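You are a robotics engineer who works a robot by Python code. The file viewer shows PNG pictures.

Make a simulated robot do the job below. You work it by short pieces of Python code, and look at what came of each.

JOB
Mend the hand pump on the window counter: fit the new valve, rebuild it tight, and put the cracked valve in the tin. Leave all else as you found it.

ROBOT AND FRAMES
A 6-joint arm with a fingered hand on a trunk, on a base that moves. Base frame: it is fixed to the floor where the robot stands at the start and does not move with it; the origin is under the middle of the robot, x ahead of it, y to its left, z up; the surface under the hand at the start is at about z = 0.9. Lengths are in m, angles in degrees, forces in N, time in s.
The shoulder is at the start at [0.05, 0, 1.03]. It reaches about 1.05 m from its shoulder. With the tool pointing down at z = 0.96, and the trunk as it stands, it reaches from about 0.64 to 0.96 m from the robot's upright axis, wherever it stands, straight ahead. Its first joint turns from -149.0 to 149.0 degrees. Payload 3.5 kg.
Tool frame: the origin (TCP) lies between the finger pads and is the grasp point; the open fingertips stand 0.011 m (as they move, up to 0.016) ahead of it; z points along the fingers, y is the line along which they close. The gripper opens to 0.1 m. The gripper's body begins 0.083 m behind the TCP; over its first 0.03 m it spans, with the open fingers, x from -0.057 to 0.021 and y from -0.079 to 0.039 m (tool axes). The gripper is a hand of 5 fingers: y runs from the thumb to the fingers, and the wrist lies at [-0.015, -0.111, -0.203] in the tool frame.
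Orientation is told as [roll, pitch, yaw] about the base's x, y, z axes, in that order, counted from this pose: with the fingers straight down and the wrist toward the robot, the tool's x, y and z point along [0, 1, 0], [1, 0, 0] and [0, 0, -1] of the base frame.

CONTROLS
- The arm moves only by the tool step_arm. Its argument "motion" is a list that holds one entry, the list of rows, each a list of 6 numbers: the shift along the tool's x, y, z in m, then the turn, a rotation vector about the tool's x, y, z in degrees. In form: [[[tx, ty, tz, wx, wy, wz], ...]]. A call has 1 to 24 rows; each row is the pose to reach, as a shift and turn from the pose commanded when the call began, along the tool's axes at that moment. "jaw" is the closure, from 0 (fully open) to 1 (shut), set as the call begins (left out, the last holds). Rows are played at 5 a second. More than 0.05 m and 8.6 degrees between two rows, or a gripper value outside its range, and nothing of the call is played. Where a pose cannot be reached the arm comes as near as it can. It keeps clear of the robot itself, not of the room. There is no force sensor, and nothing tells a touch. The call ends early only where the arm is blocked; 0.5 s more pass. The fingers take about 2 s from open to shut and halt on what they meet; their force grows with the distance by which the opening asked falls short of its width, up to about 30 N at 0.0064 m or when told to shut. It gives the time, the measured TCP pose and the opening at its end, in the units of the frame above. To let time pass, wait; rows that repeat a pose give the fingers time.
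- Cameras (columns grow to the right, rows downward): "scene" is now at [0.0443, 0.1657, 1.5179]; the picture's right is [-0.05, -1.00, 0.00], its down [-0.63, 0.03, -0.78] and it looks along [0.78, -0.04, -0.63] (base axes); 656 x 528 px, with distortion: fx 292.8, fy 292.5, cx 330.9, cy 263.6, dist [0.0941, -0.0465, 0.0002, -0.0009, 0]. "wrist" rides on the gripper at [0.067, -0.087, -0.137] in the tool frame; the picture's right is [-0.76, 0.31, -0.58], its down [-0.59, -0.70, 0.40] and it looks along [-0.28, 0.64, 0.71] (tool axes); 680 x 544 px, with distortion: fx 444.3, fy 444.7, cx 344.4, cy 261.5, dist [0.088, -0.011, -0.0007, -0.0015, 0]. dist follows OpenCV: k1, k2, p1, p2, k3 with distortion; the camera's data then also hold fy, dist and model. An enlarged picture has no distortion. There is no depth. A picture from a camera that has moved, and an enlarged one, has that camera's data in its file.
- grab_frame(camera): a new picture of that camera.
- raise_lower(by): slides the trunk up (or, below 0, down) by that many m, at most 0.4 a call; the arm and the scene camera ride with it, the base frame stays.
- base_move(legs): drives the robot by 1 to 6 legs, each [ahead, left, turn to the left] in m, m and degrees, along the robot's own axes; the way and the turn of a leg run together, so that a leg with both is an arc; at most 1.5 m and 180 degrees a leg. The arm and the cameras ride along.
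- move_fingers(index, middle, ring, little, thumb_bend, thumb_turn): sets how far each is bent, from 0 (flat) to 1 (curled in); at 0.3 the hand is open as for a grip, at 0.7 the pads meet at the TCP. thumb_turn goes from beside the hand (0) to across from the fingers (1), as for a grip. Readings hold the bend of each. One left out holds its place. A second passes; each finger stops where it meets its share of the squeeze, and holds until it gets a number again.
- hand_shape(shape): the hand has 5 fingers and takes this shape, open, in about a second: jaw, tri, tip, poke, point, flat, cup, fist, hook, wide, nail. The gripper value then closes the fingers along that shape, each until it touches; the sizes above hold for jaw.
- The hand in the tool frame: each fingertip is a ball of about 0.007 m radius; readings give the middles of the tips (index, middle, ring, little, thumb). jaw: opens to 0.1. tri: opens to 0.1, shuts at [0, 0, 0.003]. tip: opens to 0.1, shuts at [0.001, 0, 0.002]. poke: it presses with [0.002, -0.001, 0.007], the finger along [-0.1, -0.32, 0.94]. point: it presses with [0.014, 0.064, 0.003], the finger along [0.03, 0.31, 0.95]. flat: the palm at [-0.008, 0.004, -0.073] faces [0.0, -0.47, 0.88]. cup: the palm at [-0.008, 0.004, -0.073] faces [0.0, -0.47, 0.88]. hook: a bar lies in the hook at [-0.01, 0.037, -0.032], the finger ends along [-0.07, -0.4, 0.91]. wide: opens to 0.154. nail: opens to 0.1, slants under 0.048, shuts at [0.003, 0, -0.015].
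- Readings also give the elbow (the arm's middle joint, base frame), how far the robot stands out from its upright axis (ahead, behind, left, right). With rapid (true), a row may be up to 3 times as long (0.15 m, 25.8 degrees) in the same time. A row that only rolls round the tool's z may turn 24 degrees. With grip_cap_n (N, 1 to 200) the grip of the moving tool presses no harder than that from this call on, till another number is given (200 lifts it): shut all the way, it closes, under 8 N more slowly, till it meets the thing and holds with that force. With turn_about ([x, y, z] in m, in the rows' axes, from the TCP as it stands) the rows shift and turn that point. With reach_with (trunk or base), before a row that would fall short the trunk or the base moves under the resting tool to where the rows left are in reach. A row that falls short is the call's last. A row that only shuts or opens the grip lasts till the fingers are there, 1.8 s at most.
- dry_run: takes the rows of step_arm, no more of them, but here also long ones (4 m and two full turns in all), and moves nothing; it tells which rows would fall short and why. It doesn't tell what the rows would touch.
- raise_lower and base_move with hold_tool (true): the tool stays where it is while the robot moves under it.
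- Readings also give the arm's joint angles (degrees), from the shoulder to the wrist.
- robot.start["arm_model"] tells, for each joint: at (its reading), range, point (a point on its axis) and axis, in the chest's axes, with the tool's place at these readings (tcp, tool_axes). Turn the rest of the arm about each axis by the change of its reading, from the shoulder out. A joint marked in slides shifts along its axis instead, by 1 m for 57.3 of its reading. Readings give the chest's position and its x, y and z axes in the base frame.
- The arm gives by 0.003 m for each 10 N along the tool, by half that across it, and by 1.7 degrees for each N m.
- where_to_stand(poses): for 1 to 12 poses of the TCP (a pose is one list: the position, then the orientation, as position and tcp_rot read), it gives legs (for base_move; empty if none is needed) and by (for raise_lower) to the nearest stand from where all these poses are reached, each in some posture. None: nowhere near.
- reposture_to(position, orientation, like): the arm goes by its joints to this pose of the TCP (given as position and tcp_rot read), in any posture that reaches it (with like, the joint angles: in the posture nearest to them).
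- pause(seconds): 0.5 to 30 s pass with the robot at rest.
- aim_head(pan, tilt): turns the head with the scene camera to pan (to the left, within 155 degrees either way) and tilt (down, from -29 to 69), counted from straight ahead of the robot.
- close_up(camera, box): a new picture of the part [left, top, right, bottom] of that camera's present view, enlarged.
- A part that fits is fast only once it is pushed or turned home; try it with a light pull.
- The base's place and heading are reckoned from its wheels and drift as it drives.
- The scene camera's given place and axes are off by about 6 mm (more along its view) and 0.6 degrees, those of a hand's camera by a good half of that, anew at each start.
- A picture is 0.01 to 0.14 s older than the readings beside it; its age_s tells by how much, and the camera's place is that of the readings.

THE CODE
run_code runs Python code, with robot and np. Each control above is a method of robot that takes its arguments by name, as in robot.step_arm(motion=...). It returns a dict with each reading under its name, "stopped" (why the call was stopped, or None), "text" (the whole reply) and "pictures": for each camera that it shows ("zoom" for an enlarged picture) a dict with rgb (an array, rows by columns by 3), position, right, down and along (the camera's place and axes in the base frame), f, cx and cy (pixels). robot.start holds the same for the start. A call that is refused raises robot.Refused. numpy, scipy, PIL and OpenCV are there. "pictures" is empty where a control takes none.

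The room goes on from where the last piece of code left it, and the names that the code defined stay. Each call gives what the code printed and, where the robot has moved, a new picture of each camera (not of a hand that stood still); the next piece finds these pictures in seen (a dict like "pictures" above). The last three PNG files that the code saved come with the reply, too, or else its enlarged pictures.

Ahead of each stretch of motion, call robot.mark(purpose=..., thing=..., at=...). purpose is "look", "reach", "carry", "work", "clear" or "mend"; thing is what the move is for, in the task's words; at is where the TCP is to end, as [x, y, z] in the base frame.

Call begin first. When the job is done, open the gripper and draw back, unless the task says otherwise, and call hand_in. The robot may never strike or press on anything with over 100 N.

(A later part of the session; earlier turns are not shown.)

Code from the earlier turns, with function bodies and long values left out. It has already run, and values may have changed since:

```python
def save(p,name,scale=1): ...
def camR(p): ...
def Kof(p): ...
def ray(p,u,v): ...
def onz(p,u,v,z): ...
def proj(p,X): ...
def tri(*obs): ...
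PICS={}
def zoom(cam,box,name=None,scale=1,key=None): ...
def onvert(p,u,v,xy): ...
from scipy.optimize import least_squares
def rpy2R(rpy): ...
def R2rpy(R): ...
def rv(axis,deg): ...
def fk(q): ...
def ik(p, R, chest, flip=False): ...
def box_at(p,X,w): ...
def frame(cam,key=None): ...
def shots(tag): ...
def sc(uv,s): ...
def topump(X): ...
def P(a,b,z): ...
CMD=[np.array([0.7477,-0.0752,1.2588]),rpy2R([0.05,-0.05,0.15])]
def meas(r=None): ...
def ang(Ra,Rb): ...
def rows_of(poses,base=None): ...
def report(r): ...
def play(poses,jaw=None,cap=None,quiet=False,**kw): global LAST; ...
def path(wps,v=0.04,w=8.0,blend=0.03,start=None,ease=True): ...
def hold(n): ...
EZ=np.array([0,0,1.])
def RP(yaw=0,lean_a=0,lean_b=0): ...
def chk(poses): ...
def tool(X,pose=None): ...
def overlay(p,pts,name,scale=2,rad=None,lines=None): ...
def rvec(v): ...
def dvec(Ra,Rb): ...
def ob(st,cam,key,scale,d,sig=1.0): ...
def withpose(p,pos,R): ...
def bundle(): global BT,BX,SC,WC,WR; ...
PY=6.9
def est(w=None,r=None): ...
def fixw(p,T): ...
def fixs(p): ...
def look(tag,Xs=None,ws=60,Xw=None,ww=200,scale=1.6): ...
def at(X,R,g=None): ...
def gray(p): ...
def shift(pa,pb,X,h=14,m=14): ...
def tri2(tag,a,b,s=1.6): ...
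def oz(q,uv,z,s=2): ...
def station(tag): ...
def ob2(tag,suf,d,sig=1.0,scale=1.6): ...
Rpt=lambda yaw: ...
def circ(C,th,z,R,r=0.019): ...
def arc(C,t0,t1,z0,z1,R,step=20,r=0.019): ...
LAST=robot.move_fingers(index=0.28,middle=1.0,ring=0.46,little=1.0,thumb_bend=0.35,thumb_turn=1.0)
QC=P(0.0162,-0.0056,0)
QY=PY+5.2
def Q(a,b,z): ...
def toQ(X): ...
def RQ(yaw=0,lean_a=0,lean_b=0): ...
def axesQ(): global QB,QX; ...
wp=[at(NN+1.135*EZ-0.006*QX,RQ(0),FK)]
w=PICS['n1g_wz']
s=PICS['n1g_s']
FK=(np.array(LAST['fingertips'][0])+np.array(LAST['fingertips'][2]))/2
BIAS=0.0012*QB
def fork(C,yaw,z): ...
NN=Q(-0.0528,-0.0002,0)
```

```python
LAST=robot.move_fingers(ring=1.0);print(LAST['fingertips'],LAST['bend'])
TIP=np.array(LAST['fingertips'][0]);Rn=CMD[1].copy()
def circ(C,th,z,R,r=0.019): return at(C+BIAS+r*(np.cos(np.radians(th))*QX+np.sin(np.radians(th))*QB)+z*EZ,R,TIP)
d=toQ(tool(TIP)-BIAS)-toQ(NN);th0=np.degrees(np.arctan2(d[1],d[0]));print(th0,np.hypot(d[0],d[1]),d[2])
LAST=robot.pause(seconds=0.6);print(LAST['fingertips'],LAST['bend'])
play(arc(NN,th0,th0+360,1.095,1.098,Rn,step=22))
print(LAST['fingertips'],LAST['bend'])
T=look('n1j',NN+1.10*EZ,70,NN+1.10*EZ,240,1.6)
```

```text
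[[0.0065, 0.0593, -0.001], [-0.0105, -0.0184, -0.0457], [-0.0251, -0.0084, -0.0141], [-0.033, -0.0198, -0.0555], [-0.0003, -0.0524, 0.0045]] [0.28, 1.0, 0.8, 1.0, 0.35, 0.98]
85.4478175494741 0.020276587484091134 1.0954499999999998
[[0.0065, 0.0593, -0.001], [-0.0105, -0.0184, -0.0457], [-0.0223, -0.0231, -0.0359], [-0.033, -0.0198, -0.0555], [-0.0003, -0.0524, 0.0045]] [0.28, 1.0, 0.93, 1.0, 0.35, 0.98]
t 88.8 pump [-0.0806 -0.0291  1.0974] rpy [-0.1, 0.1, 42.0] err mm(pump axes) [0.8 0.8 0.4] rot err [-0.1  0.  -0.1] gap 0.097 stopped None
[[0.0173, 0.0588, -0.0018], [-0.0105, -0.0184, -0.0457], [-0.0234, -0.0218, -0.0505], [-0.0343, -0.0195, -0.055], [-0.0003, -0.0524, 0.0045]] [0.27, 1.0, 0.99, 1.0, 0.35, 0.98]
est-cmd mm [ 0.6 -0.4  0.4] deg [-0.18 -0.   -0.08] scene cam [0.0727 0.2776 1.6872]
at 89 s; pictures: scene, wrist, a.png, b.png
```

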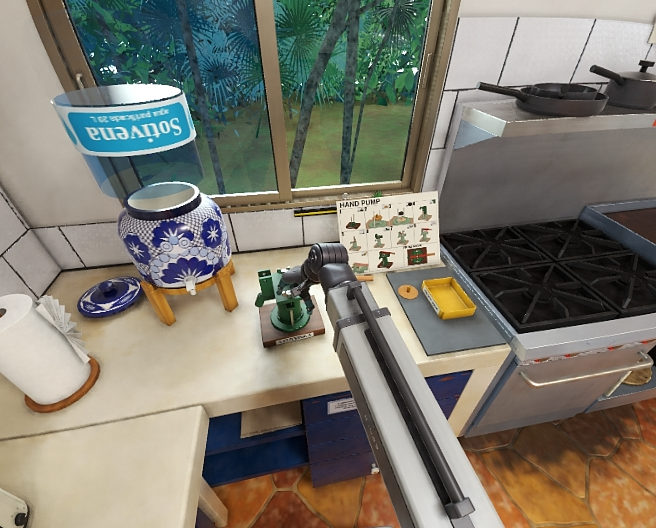

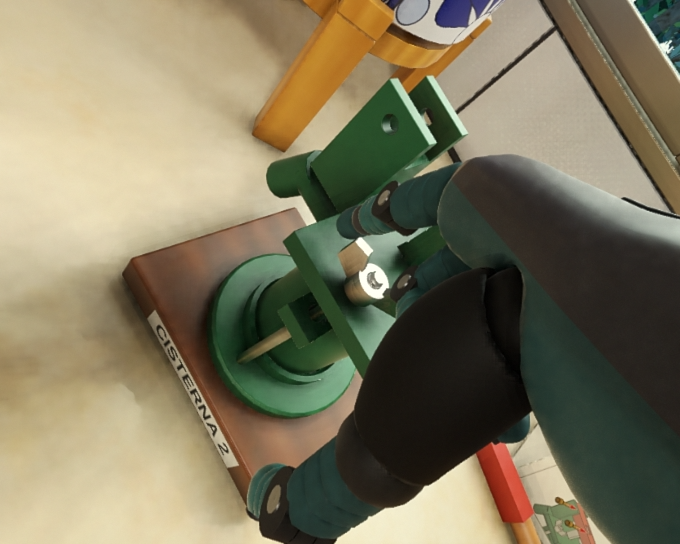

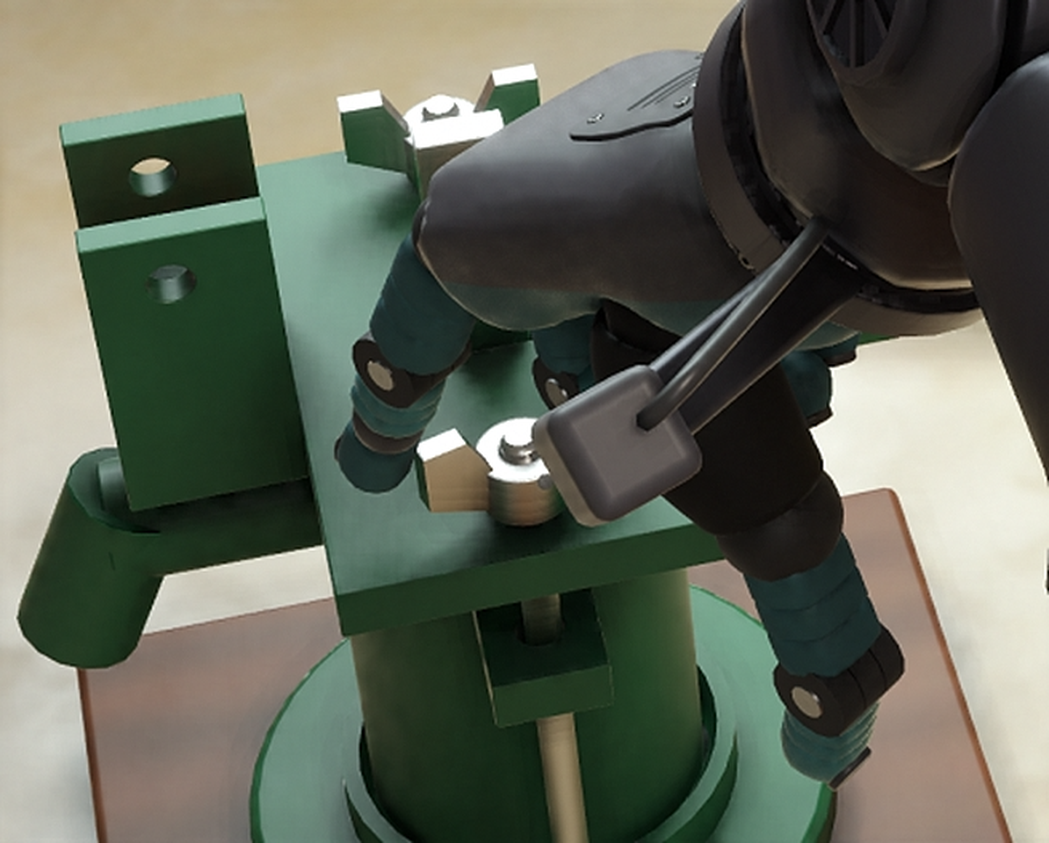

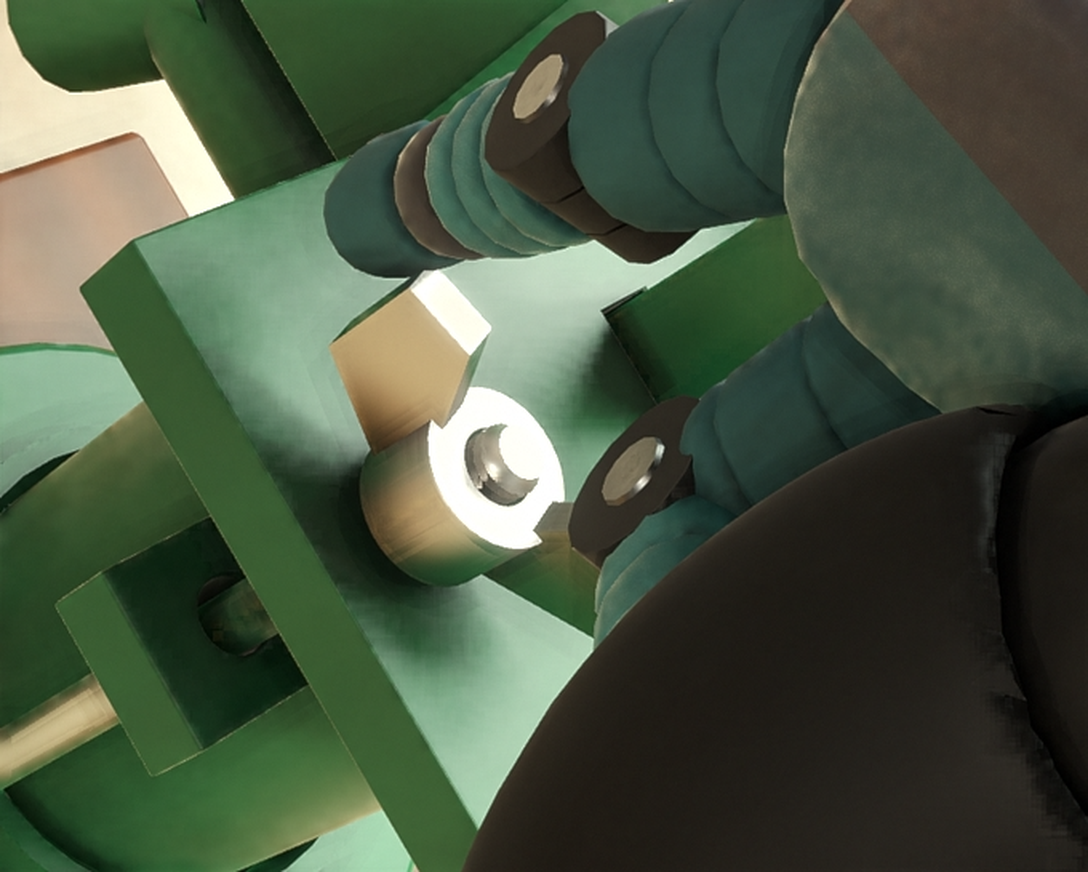

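```python
def ringfit(p,C,R,uvs,s=1.6,z0=1.09):
    """height at which the picked outline points lie on a circle of radius R round axis C"""
    def e(z): return [np.linalg.norm(onz(p,*sc(uv,s),z[0])[:2]-C[:2])-R for uv in uvs]
    o=least_squares(e,[z0]);return o.x[0],o.fun
def nutstate(tag,suf,rod,corners,s=1.6):
    p=PICS[tag+'_'+suf];C=onz(p,*sc(rod,s),1.0965);print('axis',toQ(C))
    for nm,uv,r,y in corners:
        for z in (1.101,1.102,1.103,1.104,1.106,1.108):
            d=toQ(onz(p,*sc(uv,s),z))-toQ(C);print('  ',nm,z,round(np.hypot(d[0],d[1]),4),round(np.degrees(np.arctan2(d[1],d[0])),1))
def nutlines(C,th,z0):
    u=np.cos(np.radians(th))*QX+np.sin(np.radians(th))*QB;v=np.cross(EZ,u);L=[];C=np.array([C[0],C[1],z0])
    for sg in (1,-1):
        for y in (0.0025,-0.0025):
            L.append([C+sg*u*r+v*y+EZ*z for r,z in [(0.009,0.003),(0.021,0.009),(0.021,0.023),(0.013,0.023),(0.0075,0.013)]])
    for z in (0,0.013): L.append([C+0.009*(np.cos(t)*u+np.sin(t)*v)+EZ*z for t in np.linspace(0,2*np.pi,40)])
    return L
def rodlines(C): return [[np.array([C[0],C[1],1.0965])+0.003*np.array([np.cos(t),np.sin(t),0]) for t in np.linspace(0,2*np.pi,20)]]
p=PICS['n1h_wz'];C=onz(p,*sc((529,466),1.6),1.0965);overlay(p,[],'a.png',1.6,lines=nutlines(C,90,1.078)+rodlines(C))
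p=PICS['n1j_wz'];C=onz(p,*sc((521,452),1.6),1.0965);print(toQ(C));overlay(p,[],'b.png',1.6,lines=nutlines(C,107,1.0795)+rodlines(C))
```

```text
[-0.0534  0.      1.0965]
at 89 s; pictures: a.png, b.png
```

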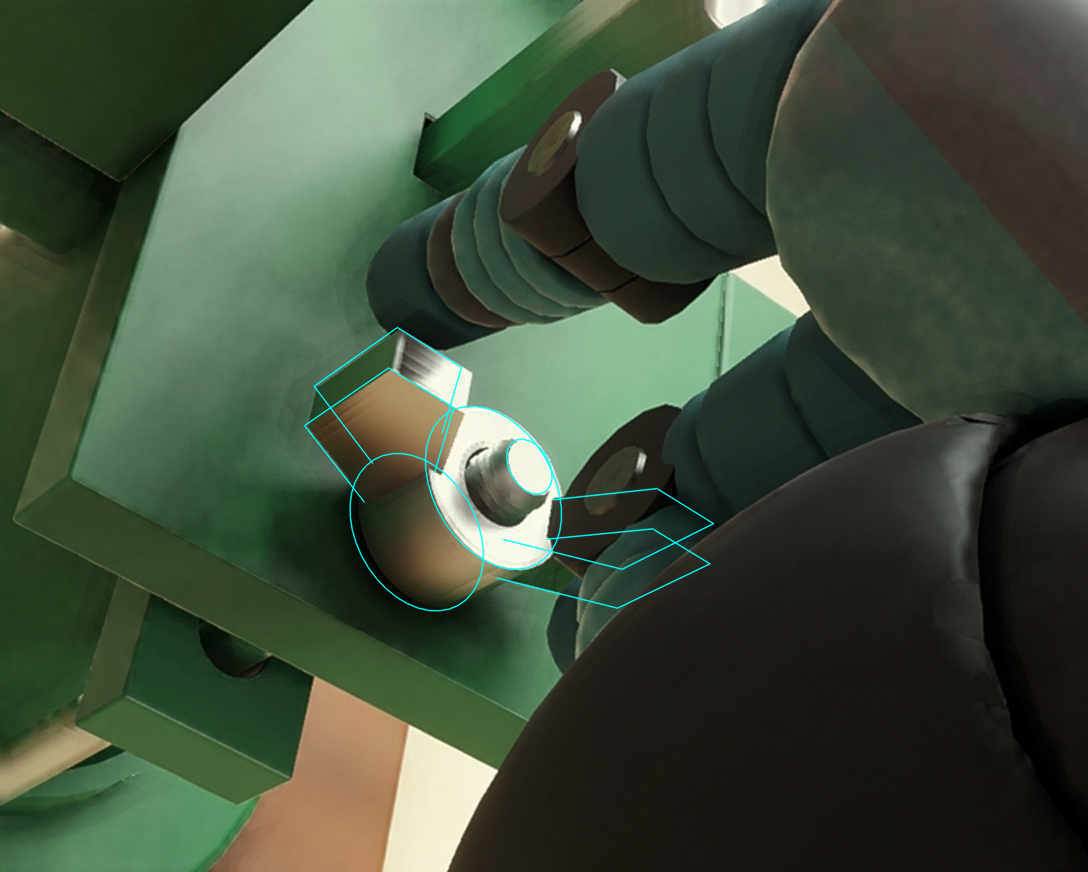

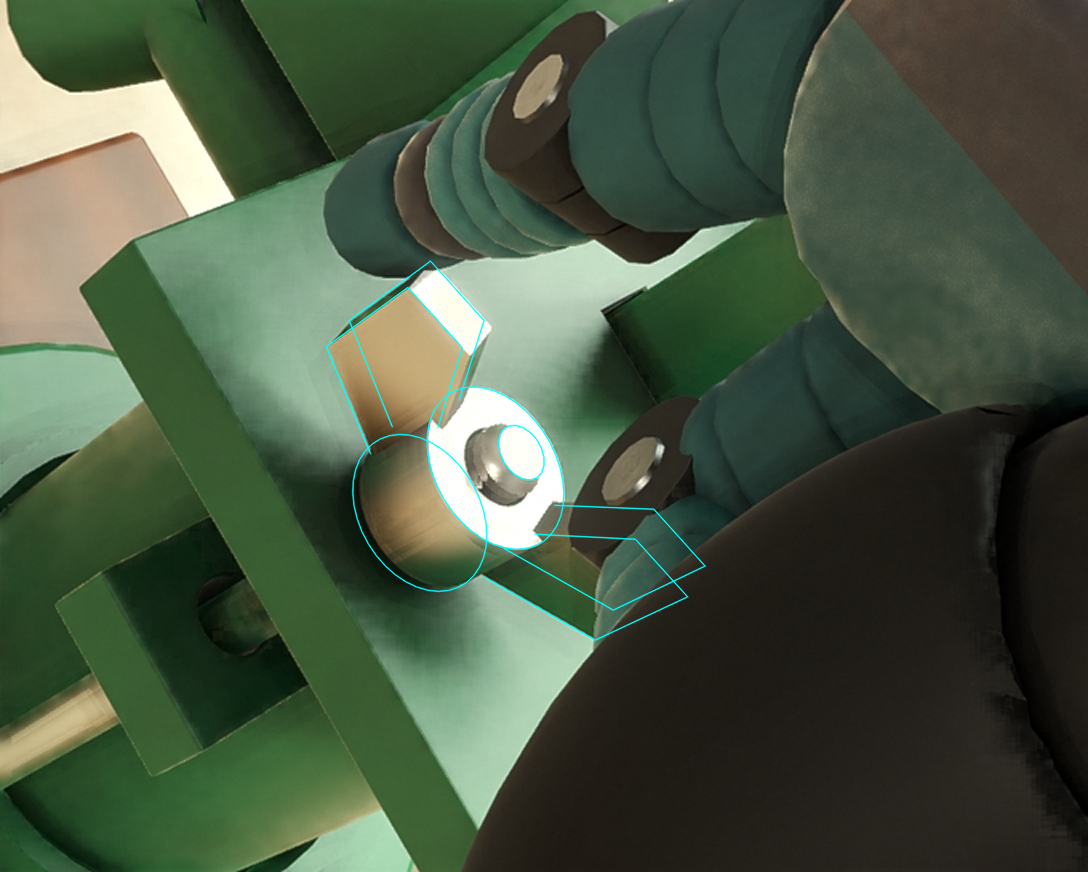

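```python
NN=Q(-0.0531,-0.0001,0);BIAS=0.0008*QB
def ball(C,i=0):
    t=np.array(LAST['fingertips'][i]);d=toQ(tool(t)-BIAS)-toQ(C)
    print('  tip',t,'theta %.0f r %.4f z %.4f'%(np.degrees(np.arctan2(d[1],d[0])),np.hypot(d[0],d[1]),d[2]),'err',(1000*CMD[1].T@(meas()[0]-CMD[0])).round(1))
robot.mark(purpose='mend',thing='near wing nut',at=[float(x) for x in circ(NN,55,1.097,Rn)[0]])
play(arc(NN,85,55,1.098,1.097,Rn,step=15,r=0.017),quiet=True);ball(NN)
robot.mark(purpose='work',thing='near wing nut',at=[float(x) for x in circ(NN,55,1.097,Rn)[0]])
th=55
for t1 in (130,190,250):
    play(arc(NN,th,t1,1.097,1.097,Rn,step=20,r=0.017),quiet=True);th=t1;print(th);ball(NN)
T=look('n1k',NN+1.10*EZ,70,NN+1.10*EZ,240,1.6)
```

```text
tip [ 0.0219  0.055  -0.0011] theta 94 r 0.0252 z 1.0971 err [ 1.6 -0.6 -1.9]
130
  tip [0.0203 0.0548 0.0003] theta 134 r 0.0314 z 1.0957 err [-1.5 -0.1  1.4]
190
  tip [0.0203 0.0548 0.0003] theta 166 r 0.0284 z 1.0957 err [-1.5  0.7  0. ]
250
  tip [0.0203 0.0548 0.0003] theta -159 r 0.0178 z 1.0957 err [-2.3 -0.7  0.8]
est-cmd mm [ 0.8 -2.7 -0.7] deg [-0.22  0.04 -0.05] scene cam [0.073  0.2773 1.6872]
at 93 s; pictures: scene, wrist, a.png, b.png
```

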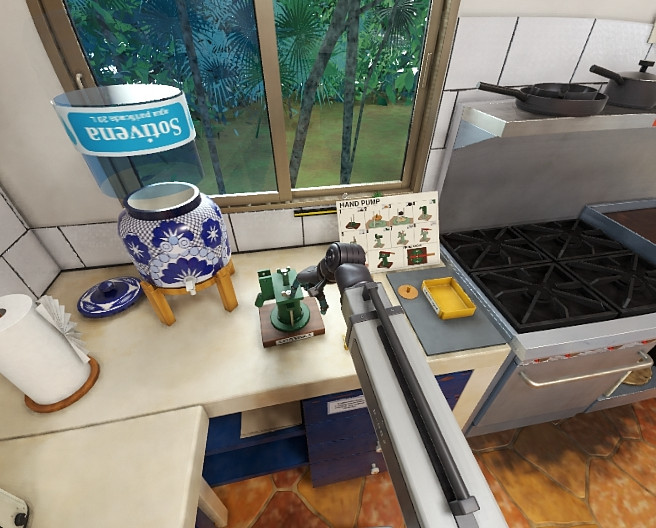

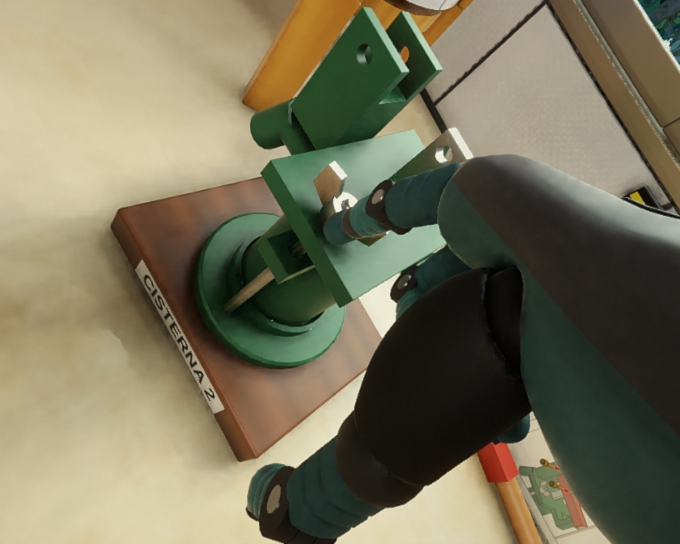

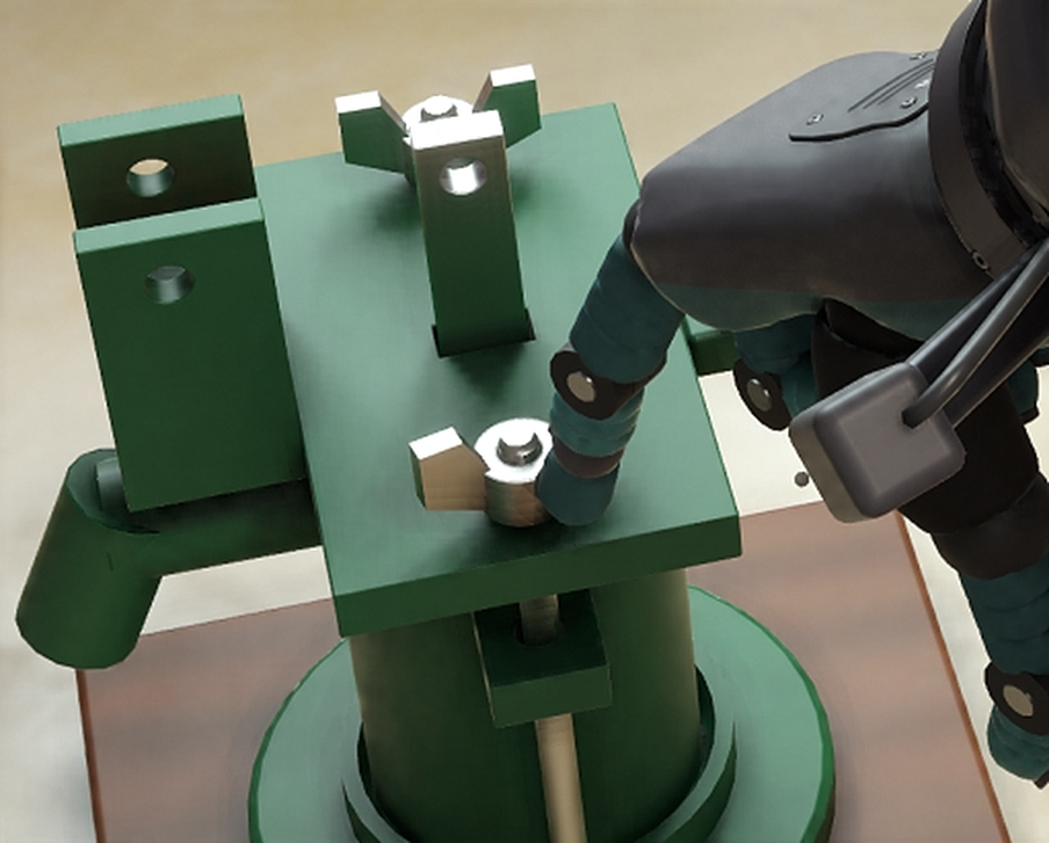

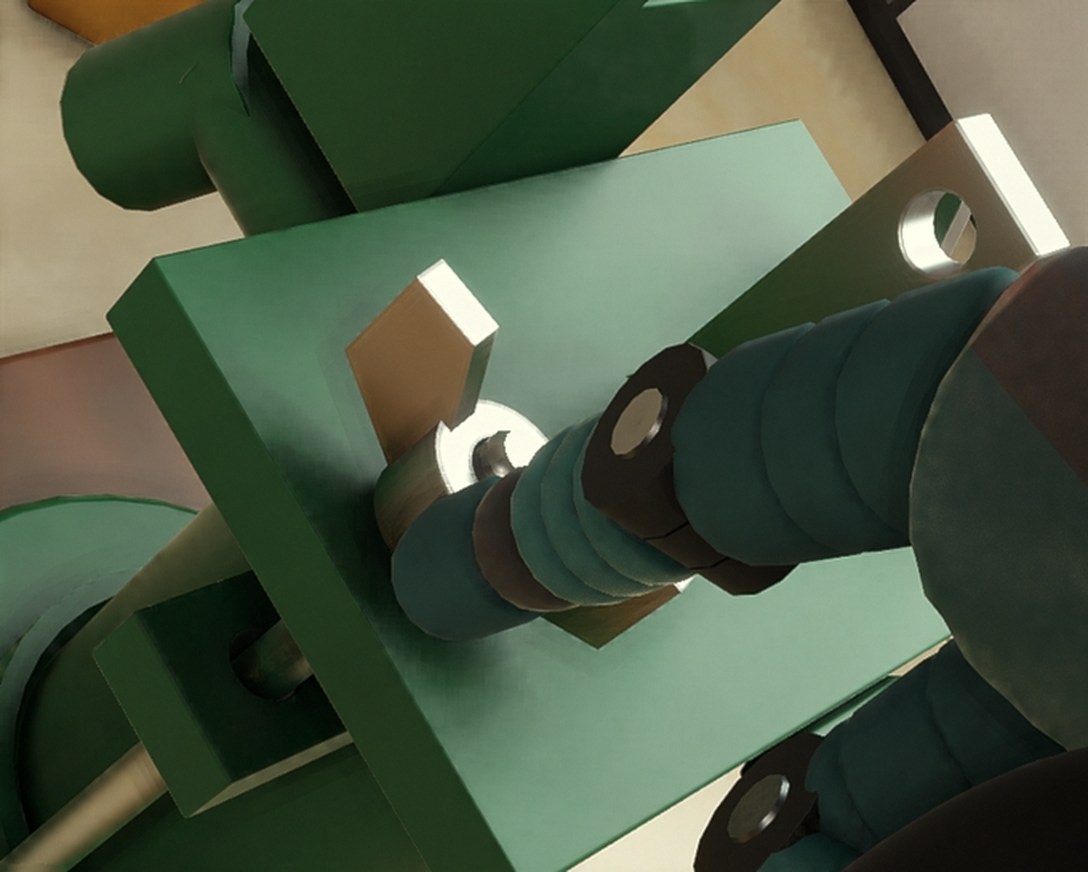

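```python
robot.mark(purpose='mend',thing='near wing nut',at=[float(x) for x in CMD[0]])
LAST=robot.move_fingers(index=0.28);ball(NN)
robot.mark(purpose='work',thing='near wing nut',at=[float(x) for x in CMD[0]])
for t1 in (320,390):
    play(arc(NN,th,t1,1.097,1.097,Rn,step=18,r=0.018),quiet=True,cap=3);th=t1;print(th,LAST['bend'],LAST['finger_gap']);ball(NN)
T=look('n1l',NN+1.10*EZ,70,NN+1.10*EZ,240,1.6)
```

```text
tip [ 0.0063  0.0561 -0.0003] theta -116 r 0.0197 z 1.0963 err [-2.2 -0.8  0.8]
320 [0.33, 1.0, 1.0, 1.0, 0.35, 0.98] 0.0892
  tip [0.0046 0.0525 0.0009] theta -62 r 0.0188 z 1.0951 err [-1.7 -2.  -0.5]
390 [0.32, 1.0, 1.0, 1.0, 0.35, 0.98] 0.091
  tip [ 0.0042  0.053  -0.0003] theta 19 r 0.0119 z 1.0963 err [-3.7 -1.7  0.4]
est-cmd mm [ 0.6 -3.8 -0. ] deg [-0.24  0.03 -0.59] scene cam [0.0733 0.2766 1.6873]
at 97 s; pictures: scene, wrist, a.png, b.png
```

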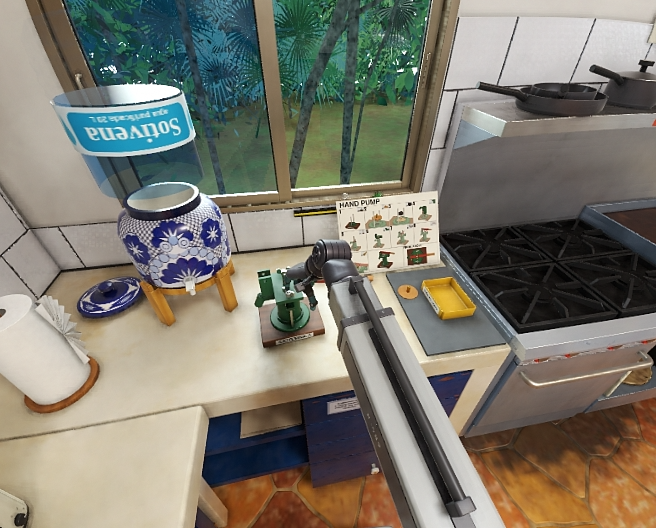

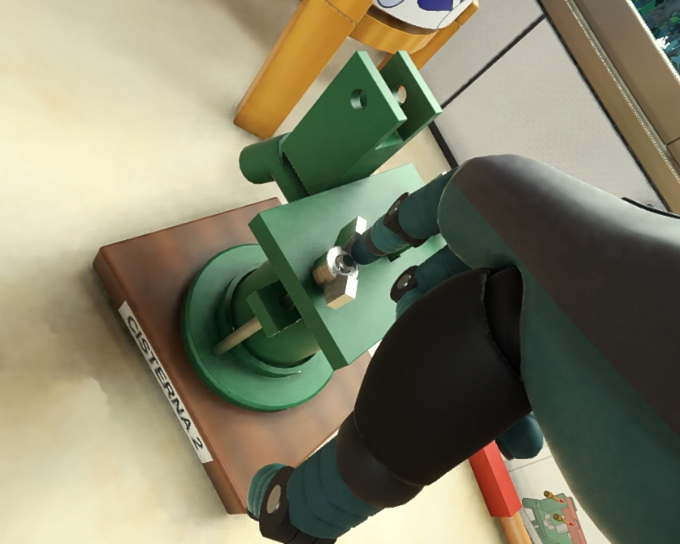

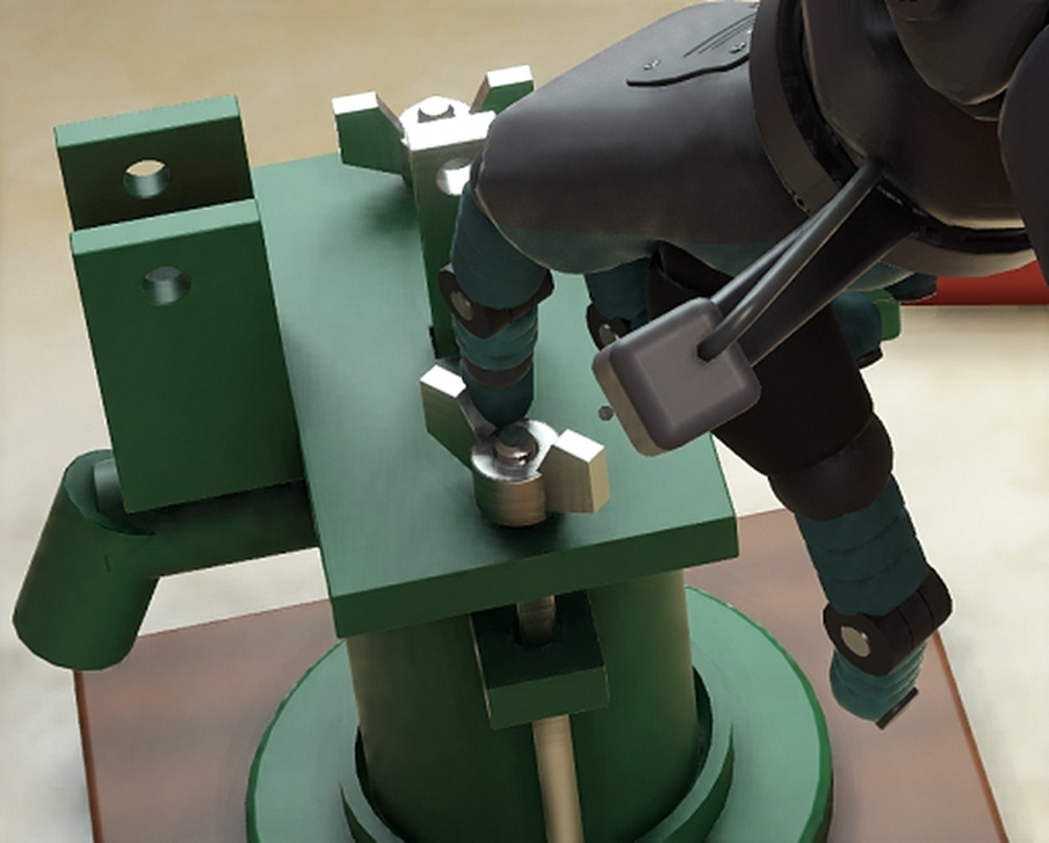

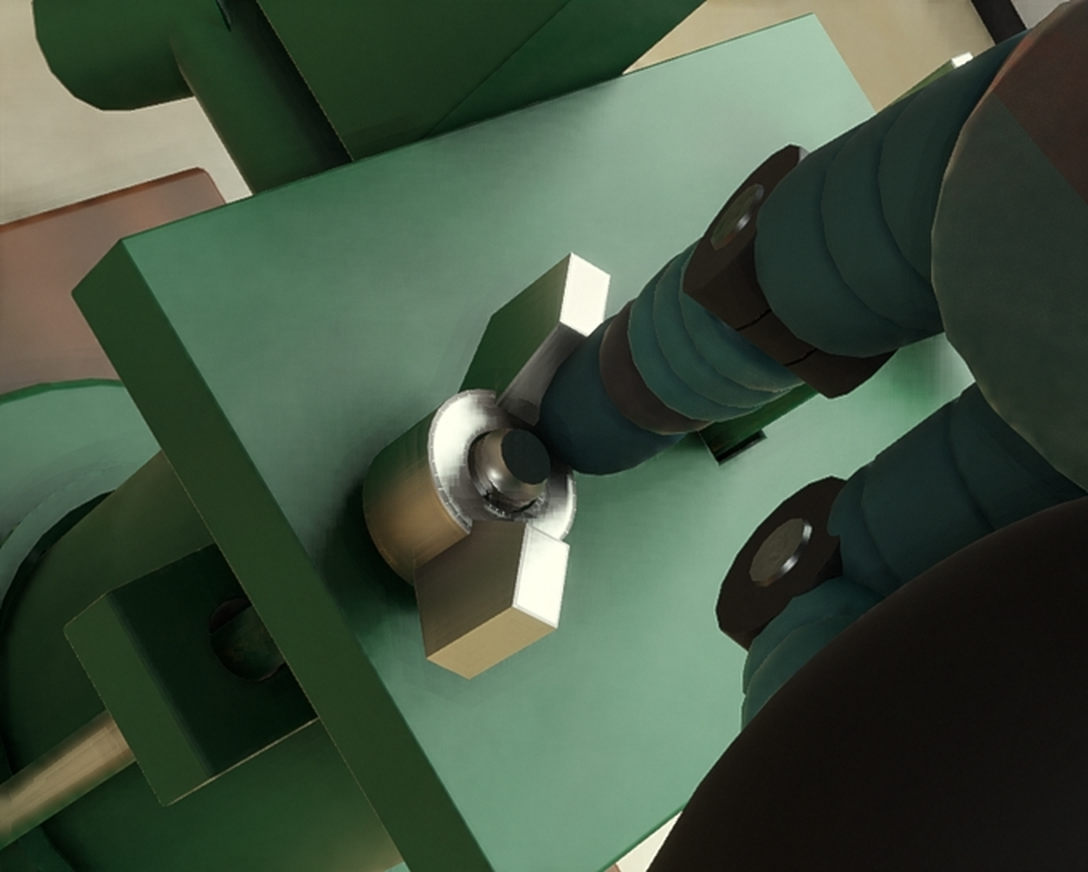

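```python
def fitnut(p,rod,corners,th0,z0=1.08,s=1.6):
    """corners: (side, r, y, z, uv)"""
    C=onz(p,*sc(rod,s),1.0965)
    def e(x):
        u=np.cos(np.radians(x[0]))*QX+np.sin(np.radians(x[0]))*QB;v=np.cross(EZ,u)
        return np.concatenate([proj(p,np.array([C[0],C[1],x[1]/1000+z])+sg*(u*r+v*y))[0]-sc(uv,s) for sg,r,y,z,uv in corners])
    o=least_squares(e,[th0,z0*1000]);print('axis',toQ(C),'angle %.1f rise %.2f mm'%(o.x[0],o.x[1]-1078),'res',np.abs(o.fun).max().round(1));return o.x
RO,RI,HW=0.0207,0.0122,0.0025
fitnut(PICS['n1h_wz'],(529,466),[(1,RO,HW,.023,(393,369)),(1,RO,-HW,.023,(401,330)),(1,RI,-HW,.023,(471,371)),(1,RI,HW,.023,(464,412)),(1,RO,HW,.009,(309,427))],90)
fitnut(PICS['n1i_wz'],(525,455),[(1,RO,HW,.023,(391,434)),(1,RO,-HW,.023,(388,383)),(1,RI,-HW,.023,(462,398)),(1,RI,HW,.023,(469,443)),(1,RO,HW,.009,(308,487))],155)
fitnut(PICS['n1j_wz'],(521,452),[(1,RO,HW,.023,(411,290)),(1,RO,-HW,.023,(433,267)),(1,RI,-HW,.023,(491,327)),(1,RI,HW,.023,(470,355)),(1,RO,HW,.009,(331,346))],107)
fitnut(PICS['n1l_wz'],(526,457),[(1,RO,HW,.023,(571,252)),(1,RO,-HW,.023,(611,275)),(1,RI,HW,.023,(560,321)),(-1,RO,HW,.023,(557,629)),(-1,RO,-HW,.023,(513,608)),(-1,RI,-HW,.023,(527,523)),(-1,RI,HW,.023,(569,545)),(-1,RO,HW,.009,(471,679))],50)
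```

```text
axis [-0.0535 -0.0007  1.0965] angle 91.0 rise 0.51 mm res 0.7
axis [-0.053  -0.0005  1.0965] angle 151.2 rise 0.33 mm res 2.9
axis [-0.0534  0.      1.0965] angle 108.1 rise 1.95 mm res 2.8
axis [-0.0532 -0.0006  1.0965] angle 41.5 rise 1.85 mm res 2.1
at 97 s; pictures: none, as the robot has not moved
```

```python
WG=np.array([0.0008-0.0165,0,0.003])   # nut axis in the tool frame, wing pinched at +x of it
def wing(C,yaw,z,tilt=0): return at(C+BIAS+z*EZ,RQ(yaw),WG)
chk([wing(NN,y,1.096) for y in (-48.5,0,60,120)])
robot.mark(purpose='clear',thing='near wing nut',at=[float(x) for x in CMD[0]+0.04*EZ])
p0=CMD[0].copy()
play(path([(p0-0.003*CMD[1][:,0]+0.002*EZ,Rn),(p0-0.003*CMD[1][:,0]+0.045*EZ,Rn)],v=0.02,blend=0.002),quiet=True)
robot.mark(purpose='reach',thing='near wing nut',at=[float(x) for x in wing(NN,-48.5,1.096)[0]])
LAST=robot.hand_shape(shape='tip')
play(path([wing(NN,-30,1.15),wing(NN,-48.5,1.135),wing(NN,-48.5,1.115)],v=0.02,blend=0.01),jaw=0.8,cap=10)
print(LAST['fingertips'],LAST['bend'])
T=look('n1m',NN+1.11*EZ,70,NN+1.105*EZ,240,1.6)
```

```text
[-0.026   0.0017  1.099 ] [-32. 100.   0.   8. -34. -85.  67.] True
[-0.0382  0.0059  1.099 ] [-25. 101.   0.   5.  -8. -64.  14.] True
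[-0.051  -0.0031  1.099 ] [-15. 100.   0.   7.  31. -79. -58.] True
[-0.0496 -0.0188  1.099 ] [ -14.   98.    0.   14.   35. -113. -108.] True
t 101.4 pump [-0.0254  0.0002  1.1176] rpy [-0.2, 0.0, -36.5] err mm(pump axes) [ 0.6 -1.5 -0.4] rot err [-0.2  0.1 -0.1] gap 0.0233 stopped None
[[0.0002, 0.0171, 0.0037], [-0.0091, -0.0114, -0.0321], [-0.0234, -0.0172, -0.0411], [-0.0321, -0.0166, -0.0488], [0.0016, -0.0183, 0.0026]] [0.63, 0.91, 0.94, 0.96, 0.63, 1.0]
est-cmd mm [-0.3 -1.7 -0.4] deg [-0.17  0.11 -0.06] scene cam [0.073  0.278  1.6872]
at 101 s; pictures: scene, wrist, a.png, b.png
```

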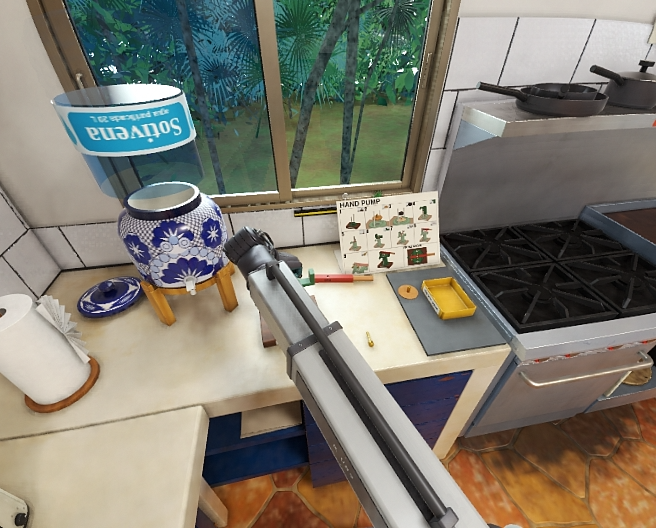

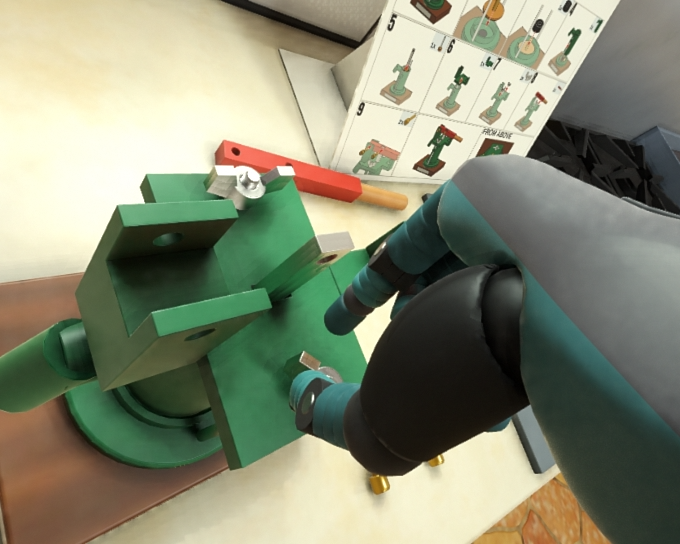

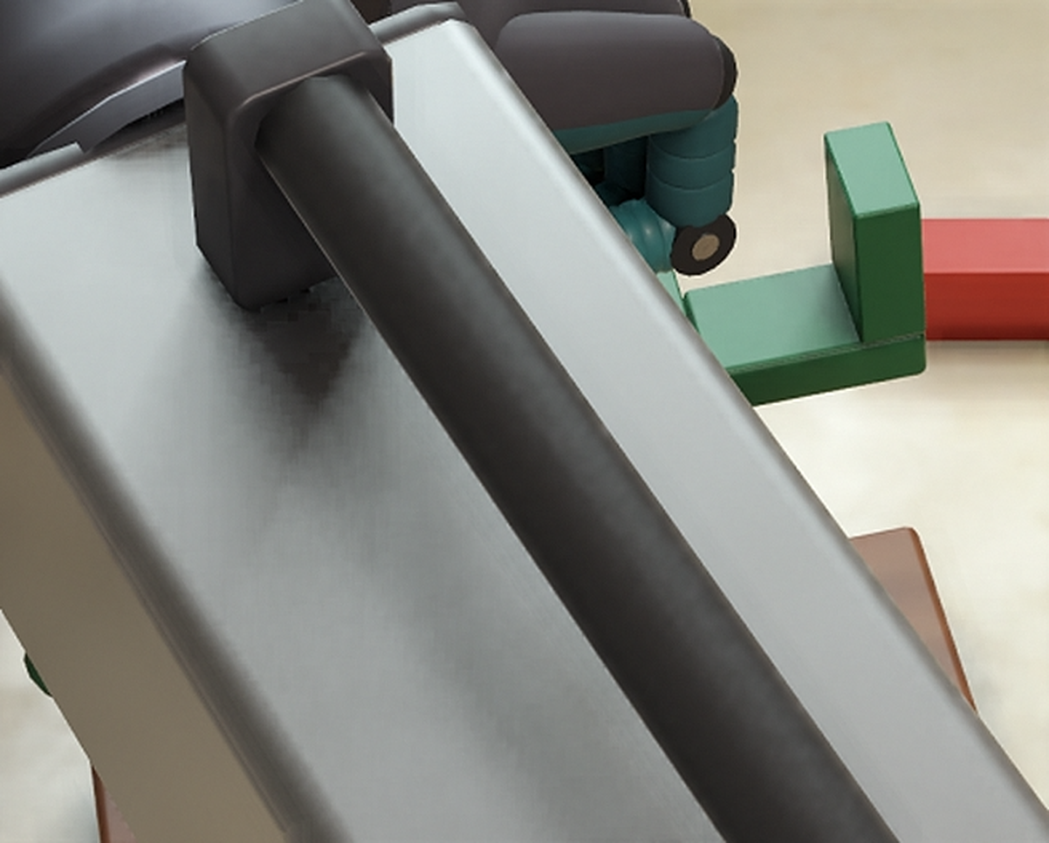

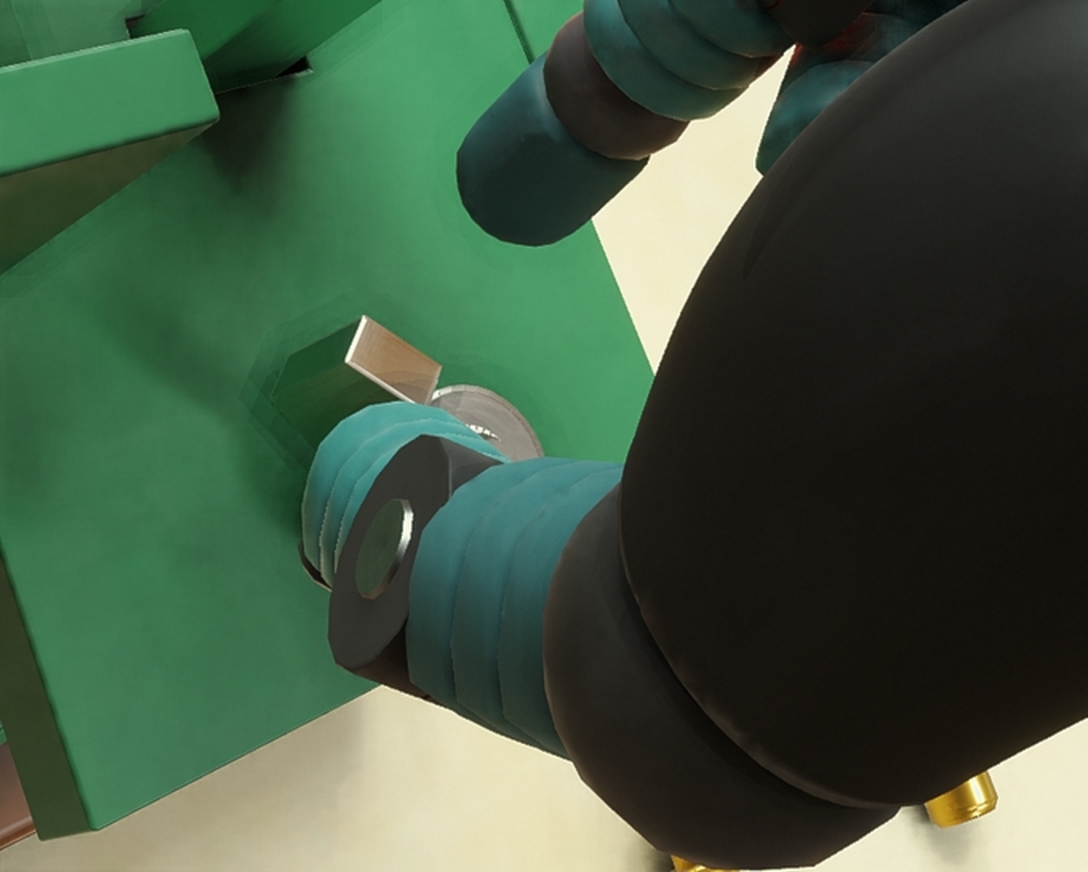

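```python
p=PICS['n1m_wz'];T=p['T']
for uv in [(362,317),(345,361),(441,368),(426,405)]:
    X=onz(p,*sc(uv,1.6),1.1025);print(T[1].T@(X-T[0]),toQ(X))
BIAS=0.0012*QB
play(path([wing(NN,-48.5,1.0955)],v=0.01),quiet=True)
play(hold(9),jaw=1.0,cap=10)
print(LAST['fingertips'],LAST['bend'])
T=look('n1n',None,70,NN+1.10*EZ,240,1.6)
```

```text
[0.0054 0.0015 0.0151] [-0.0367  0.0119  1.1025]
[ 0.0053 -0.0031  0.0151] [-0.0399  0.0152  1.1025]
[-0.0037  0.0017  0.0152] [-0.0434  0.0056  1.1025]
[-0.0037 -0.0022  0.0152] [-0.046   0.0086  1.1025]
t 107.4 pump [-0.0269  0.0006  1.0977] rpy [-0.2, -0.1, -36.5] err mm(pump axes) [-0.8 -1.5 -0.8] rot err [-0.2  0.  -0.1] gap 0.0 stopped None
[[0.0015, 0.0071, 0.0014], [-0.0084, -0.0154, -0.0481], [-0.0229, -0.0198, -0.055], [-0.0321, -0.0171, -0.0627], [0.0005, -0.0082, 0.0032]] [0.7, 1.0, 1.0, 1.0, 0.7, 1.0]
est-cmd mm [-0.4 -1.4 -0.8] deg [-0.19  0.07 -0.09] scene cam [0.0727 0.2782 1.6871]
at 107 s; pictures: scene, wrist, b.png
```

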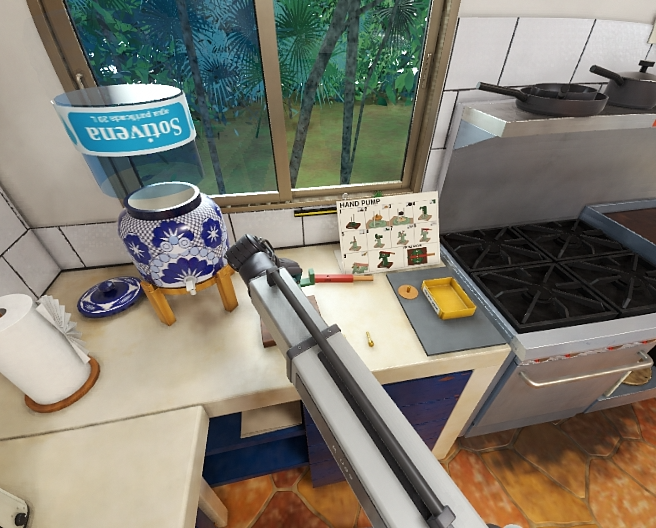

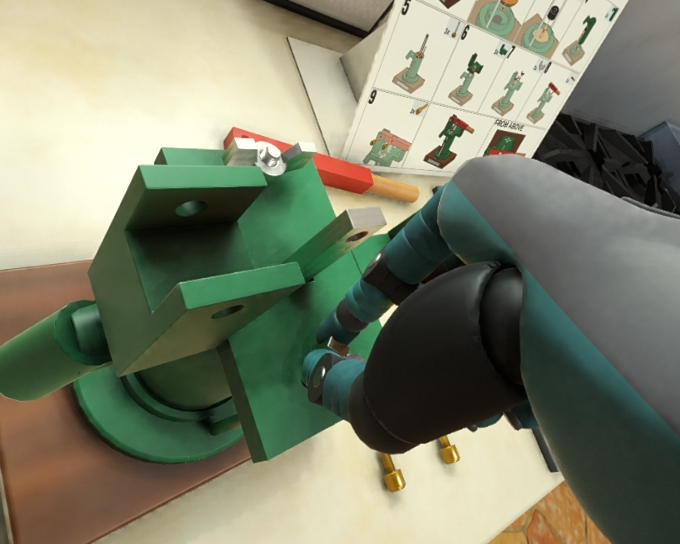

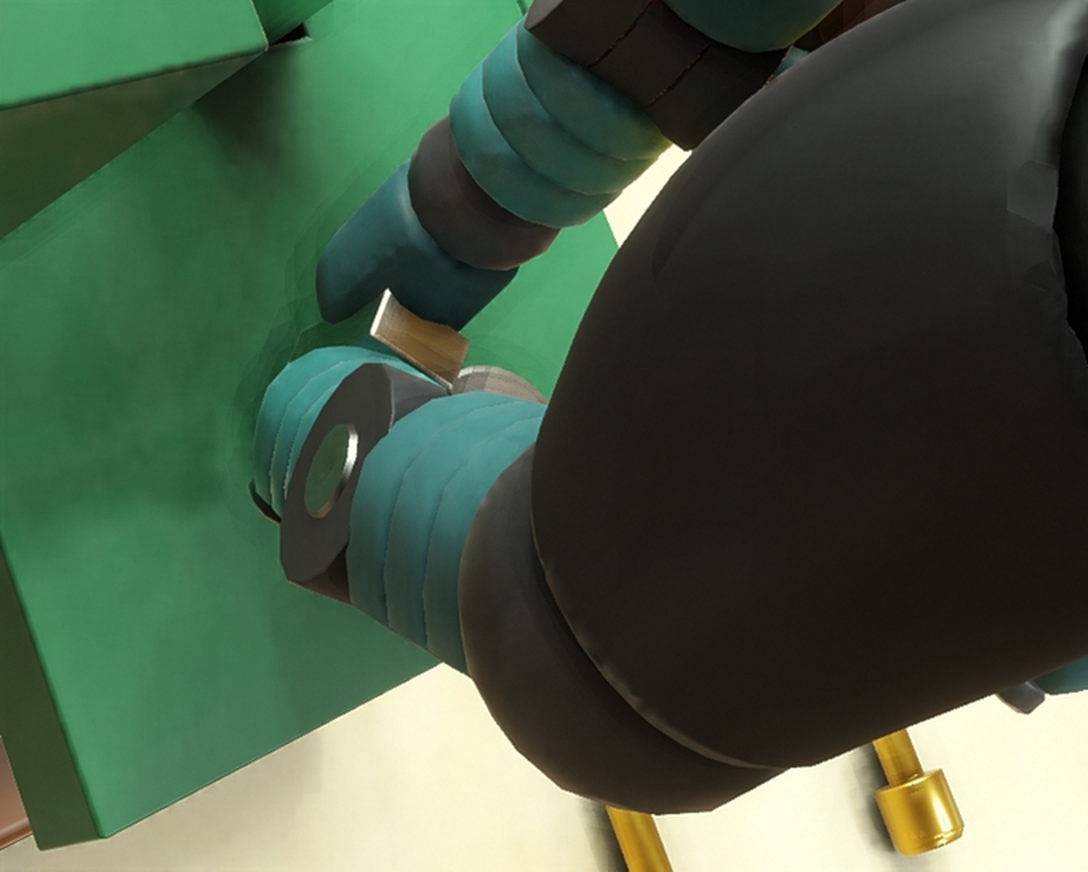

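```python
robot.mark(purpose='work',thing='near wing nut',at=[float(x) for x in wing(NN,112,1.099)[0]])
ys=np.linspace(-48.5,112,21)[1:]
play([wing(NN,y,1.0955+0.0008*(y+48.5)/160) for y in ys]+[wing(NN,112,1.098),wing(NN,112,1.0995)])
print(LAST['fingertips'],LAST['bend'])
T=look('n1o',NN+1.10*EZ,50,NN+1.10*EZ,240,1.6)
```

```text
t 111.0 pump [-0.0525 -0.0073  1.0993] rpy [-0.1, -0.2, 86.0] err mm(pump axes) [-1.7  9.2 -3.2] rot err [  0.2  -0.  -38.1] gap 0.0 stopped None
[[0.0022, 0.0085, 0.0022], [-0.0083, -0.0151, -0.0482], [-0.0229, -0.0198, -0.055], [-0.0321, -0.0171, -0.0627], [0.0, -0.0065, 0.0038]] [0.69, 1.0, 1.0, 1.0, 0.7, 1.0]
est-cmd mm [-0.8  9.  -3.3] deg [  0.24  -0.06 -38.03] scene cam [0.073  0.2778 1.6872]
at 111 s; pictures: scene, wrist, a.png, b.png
```

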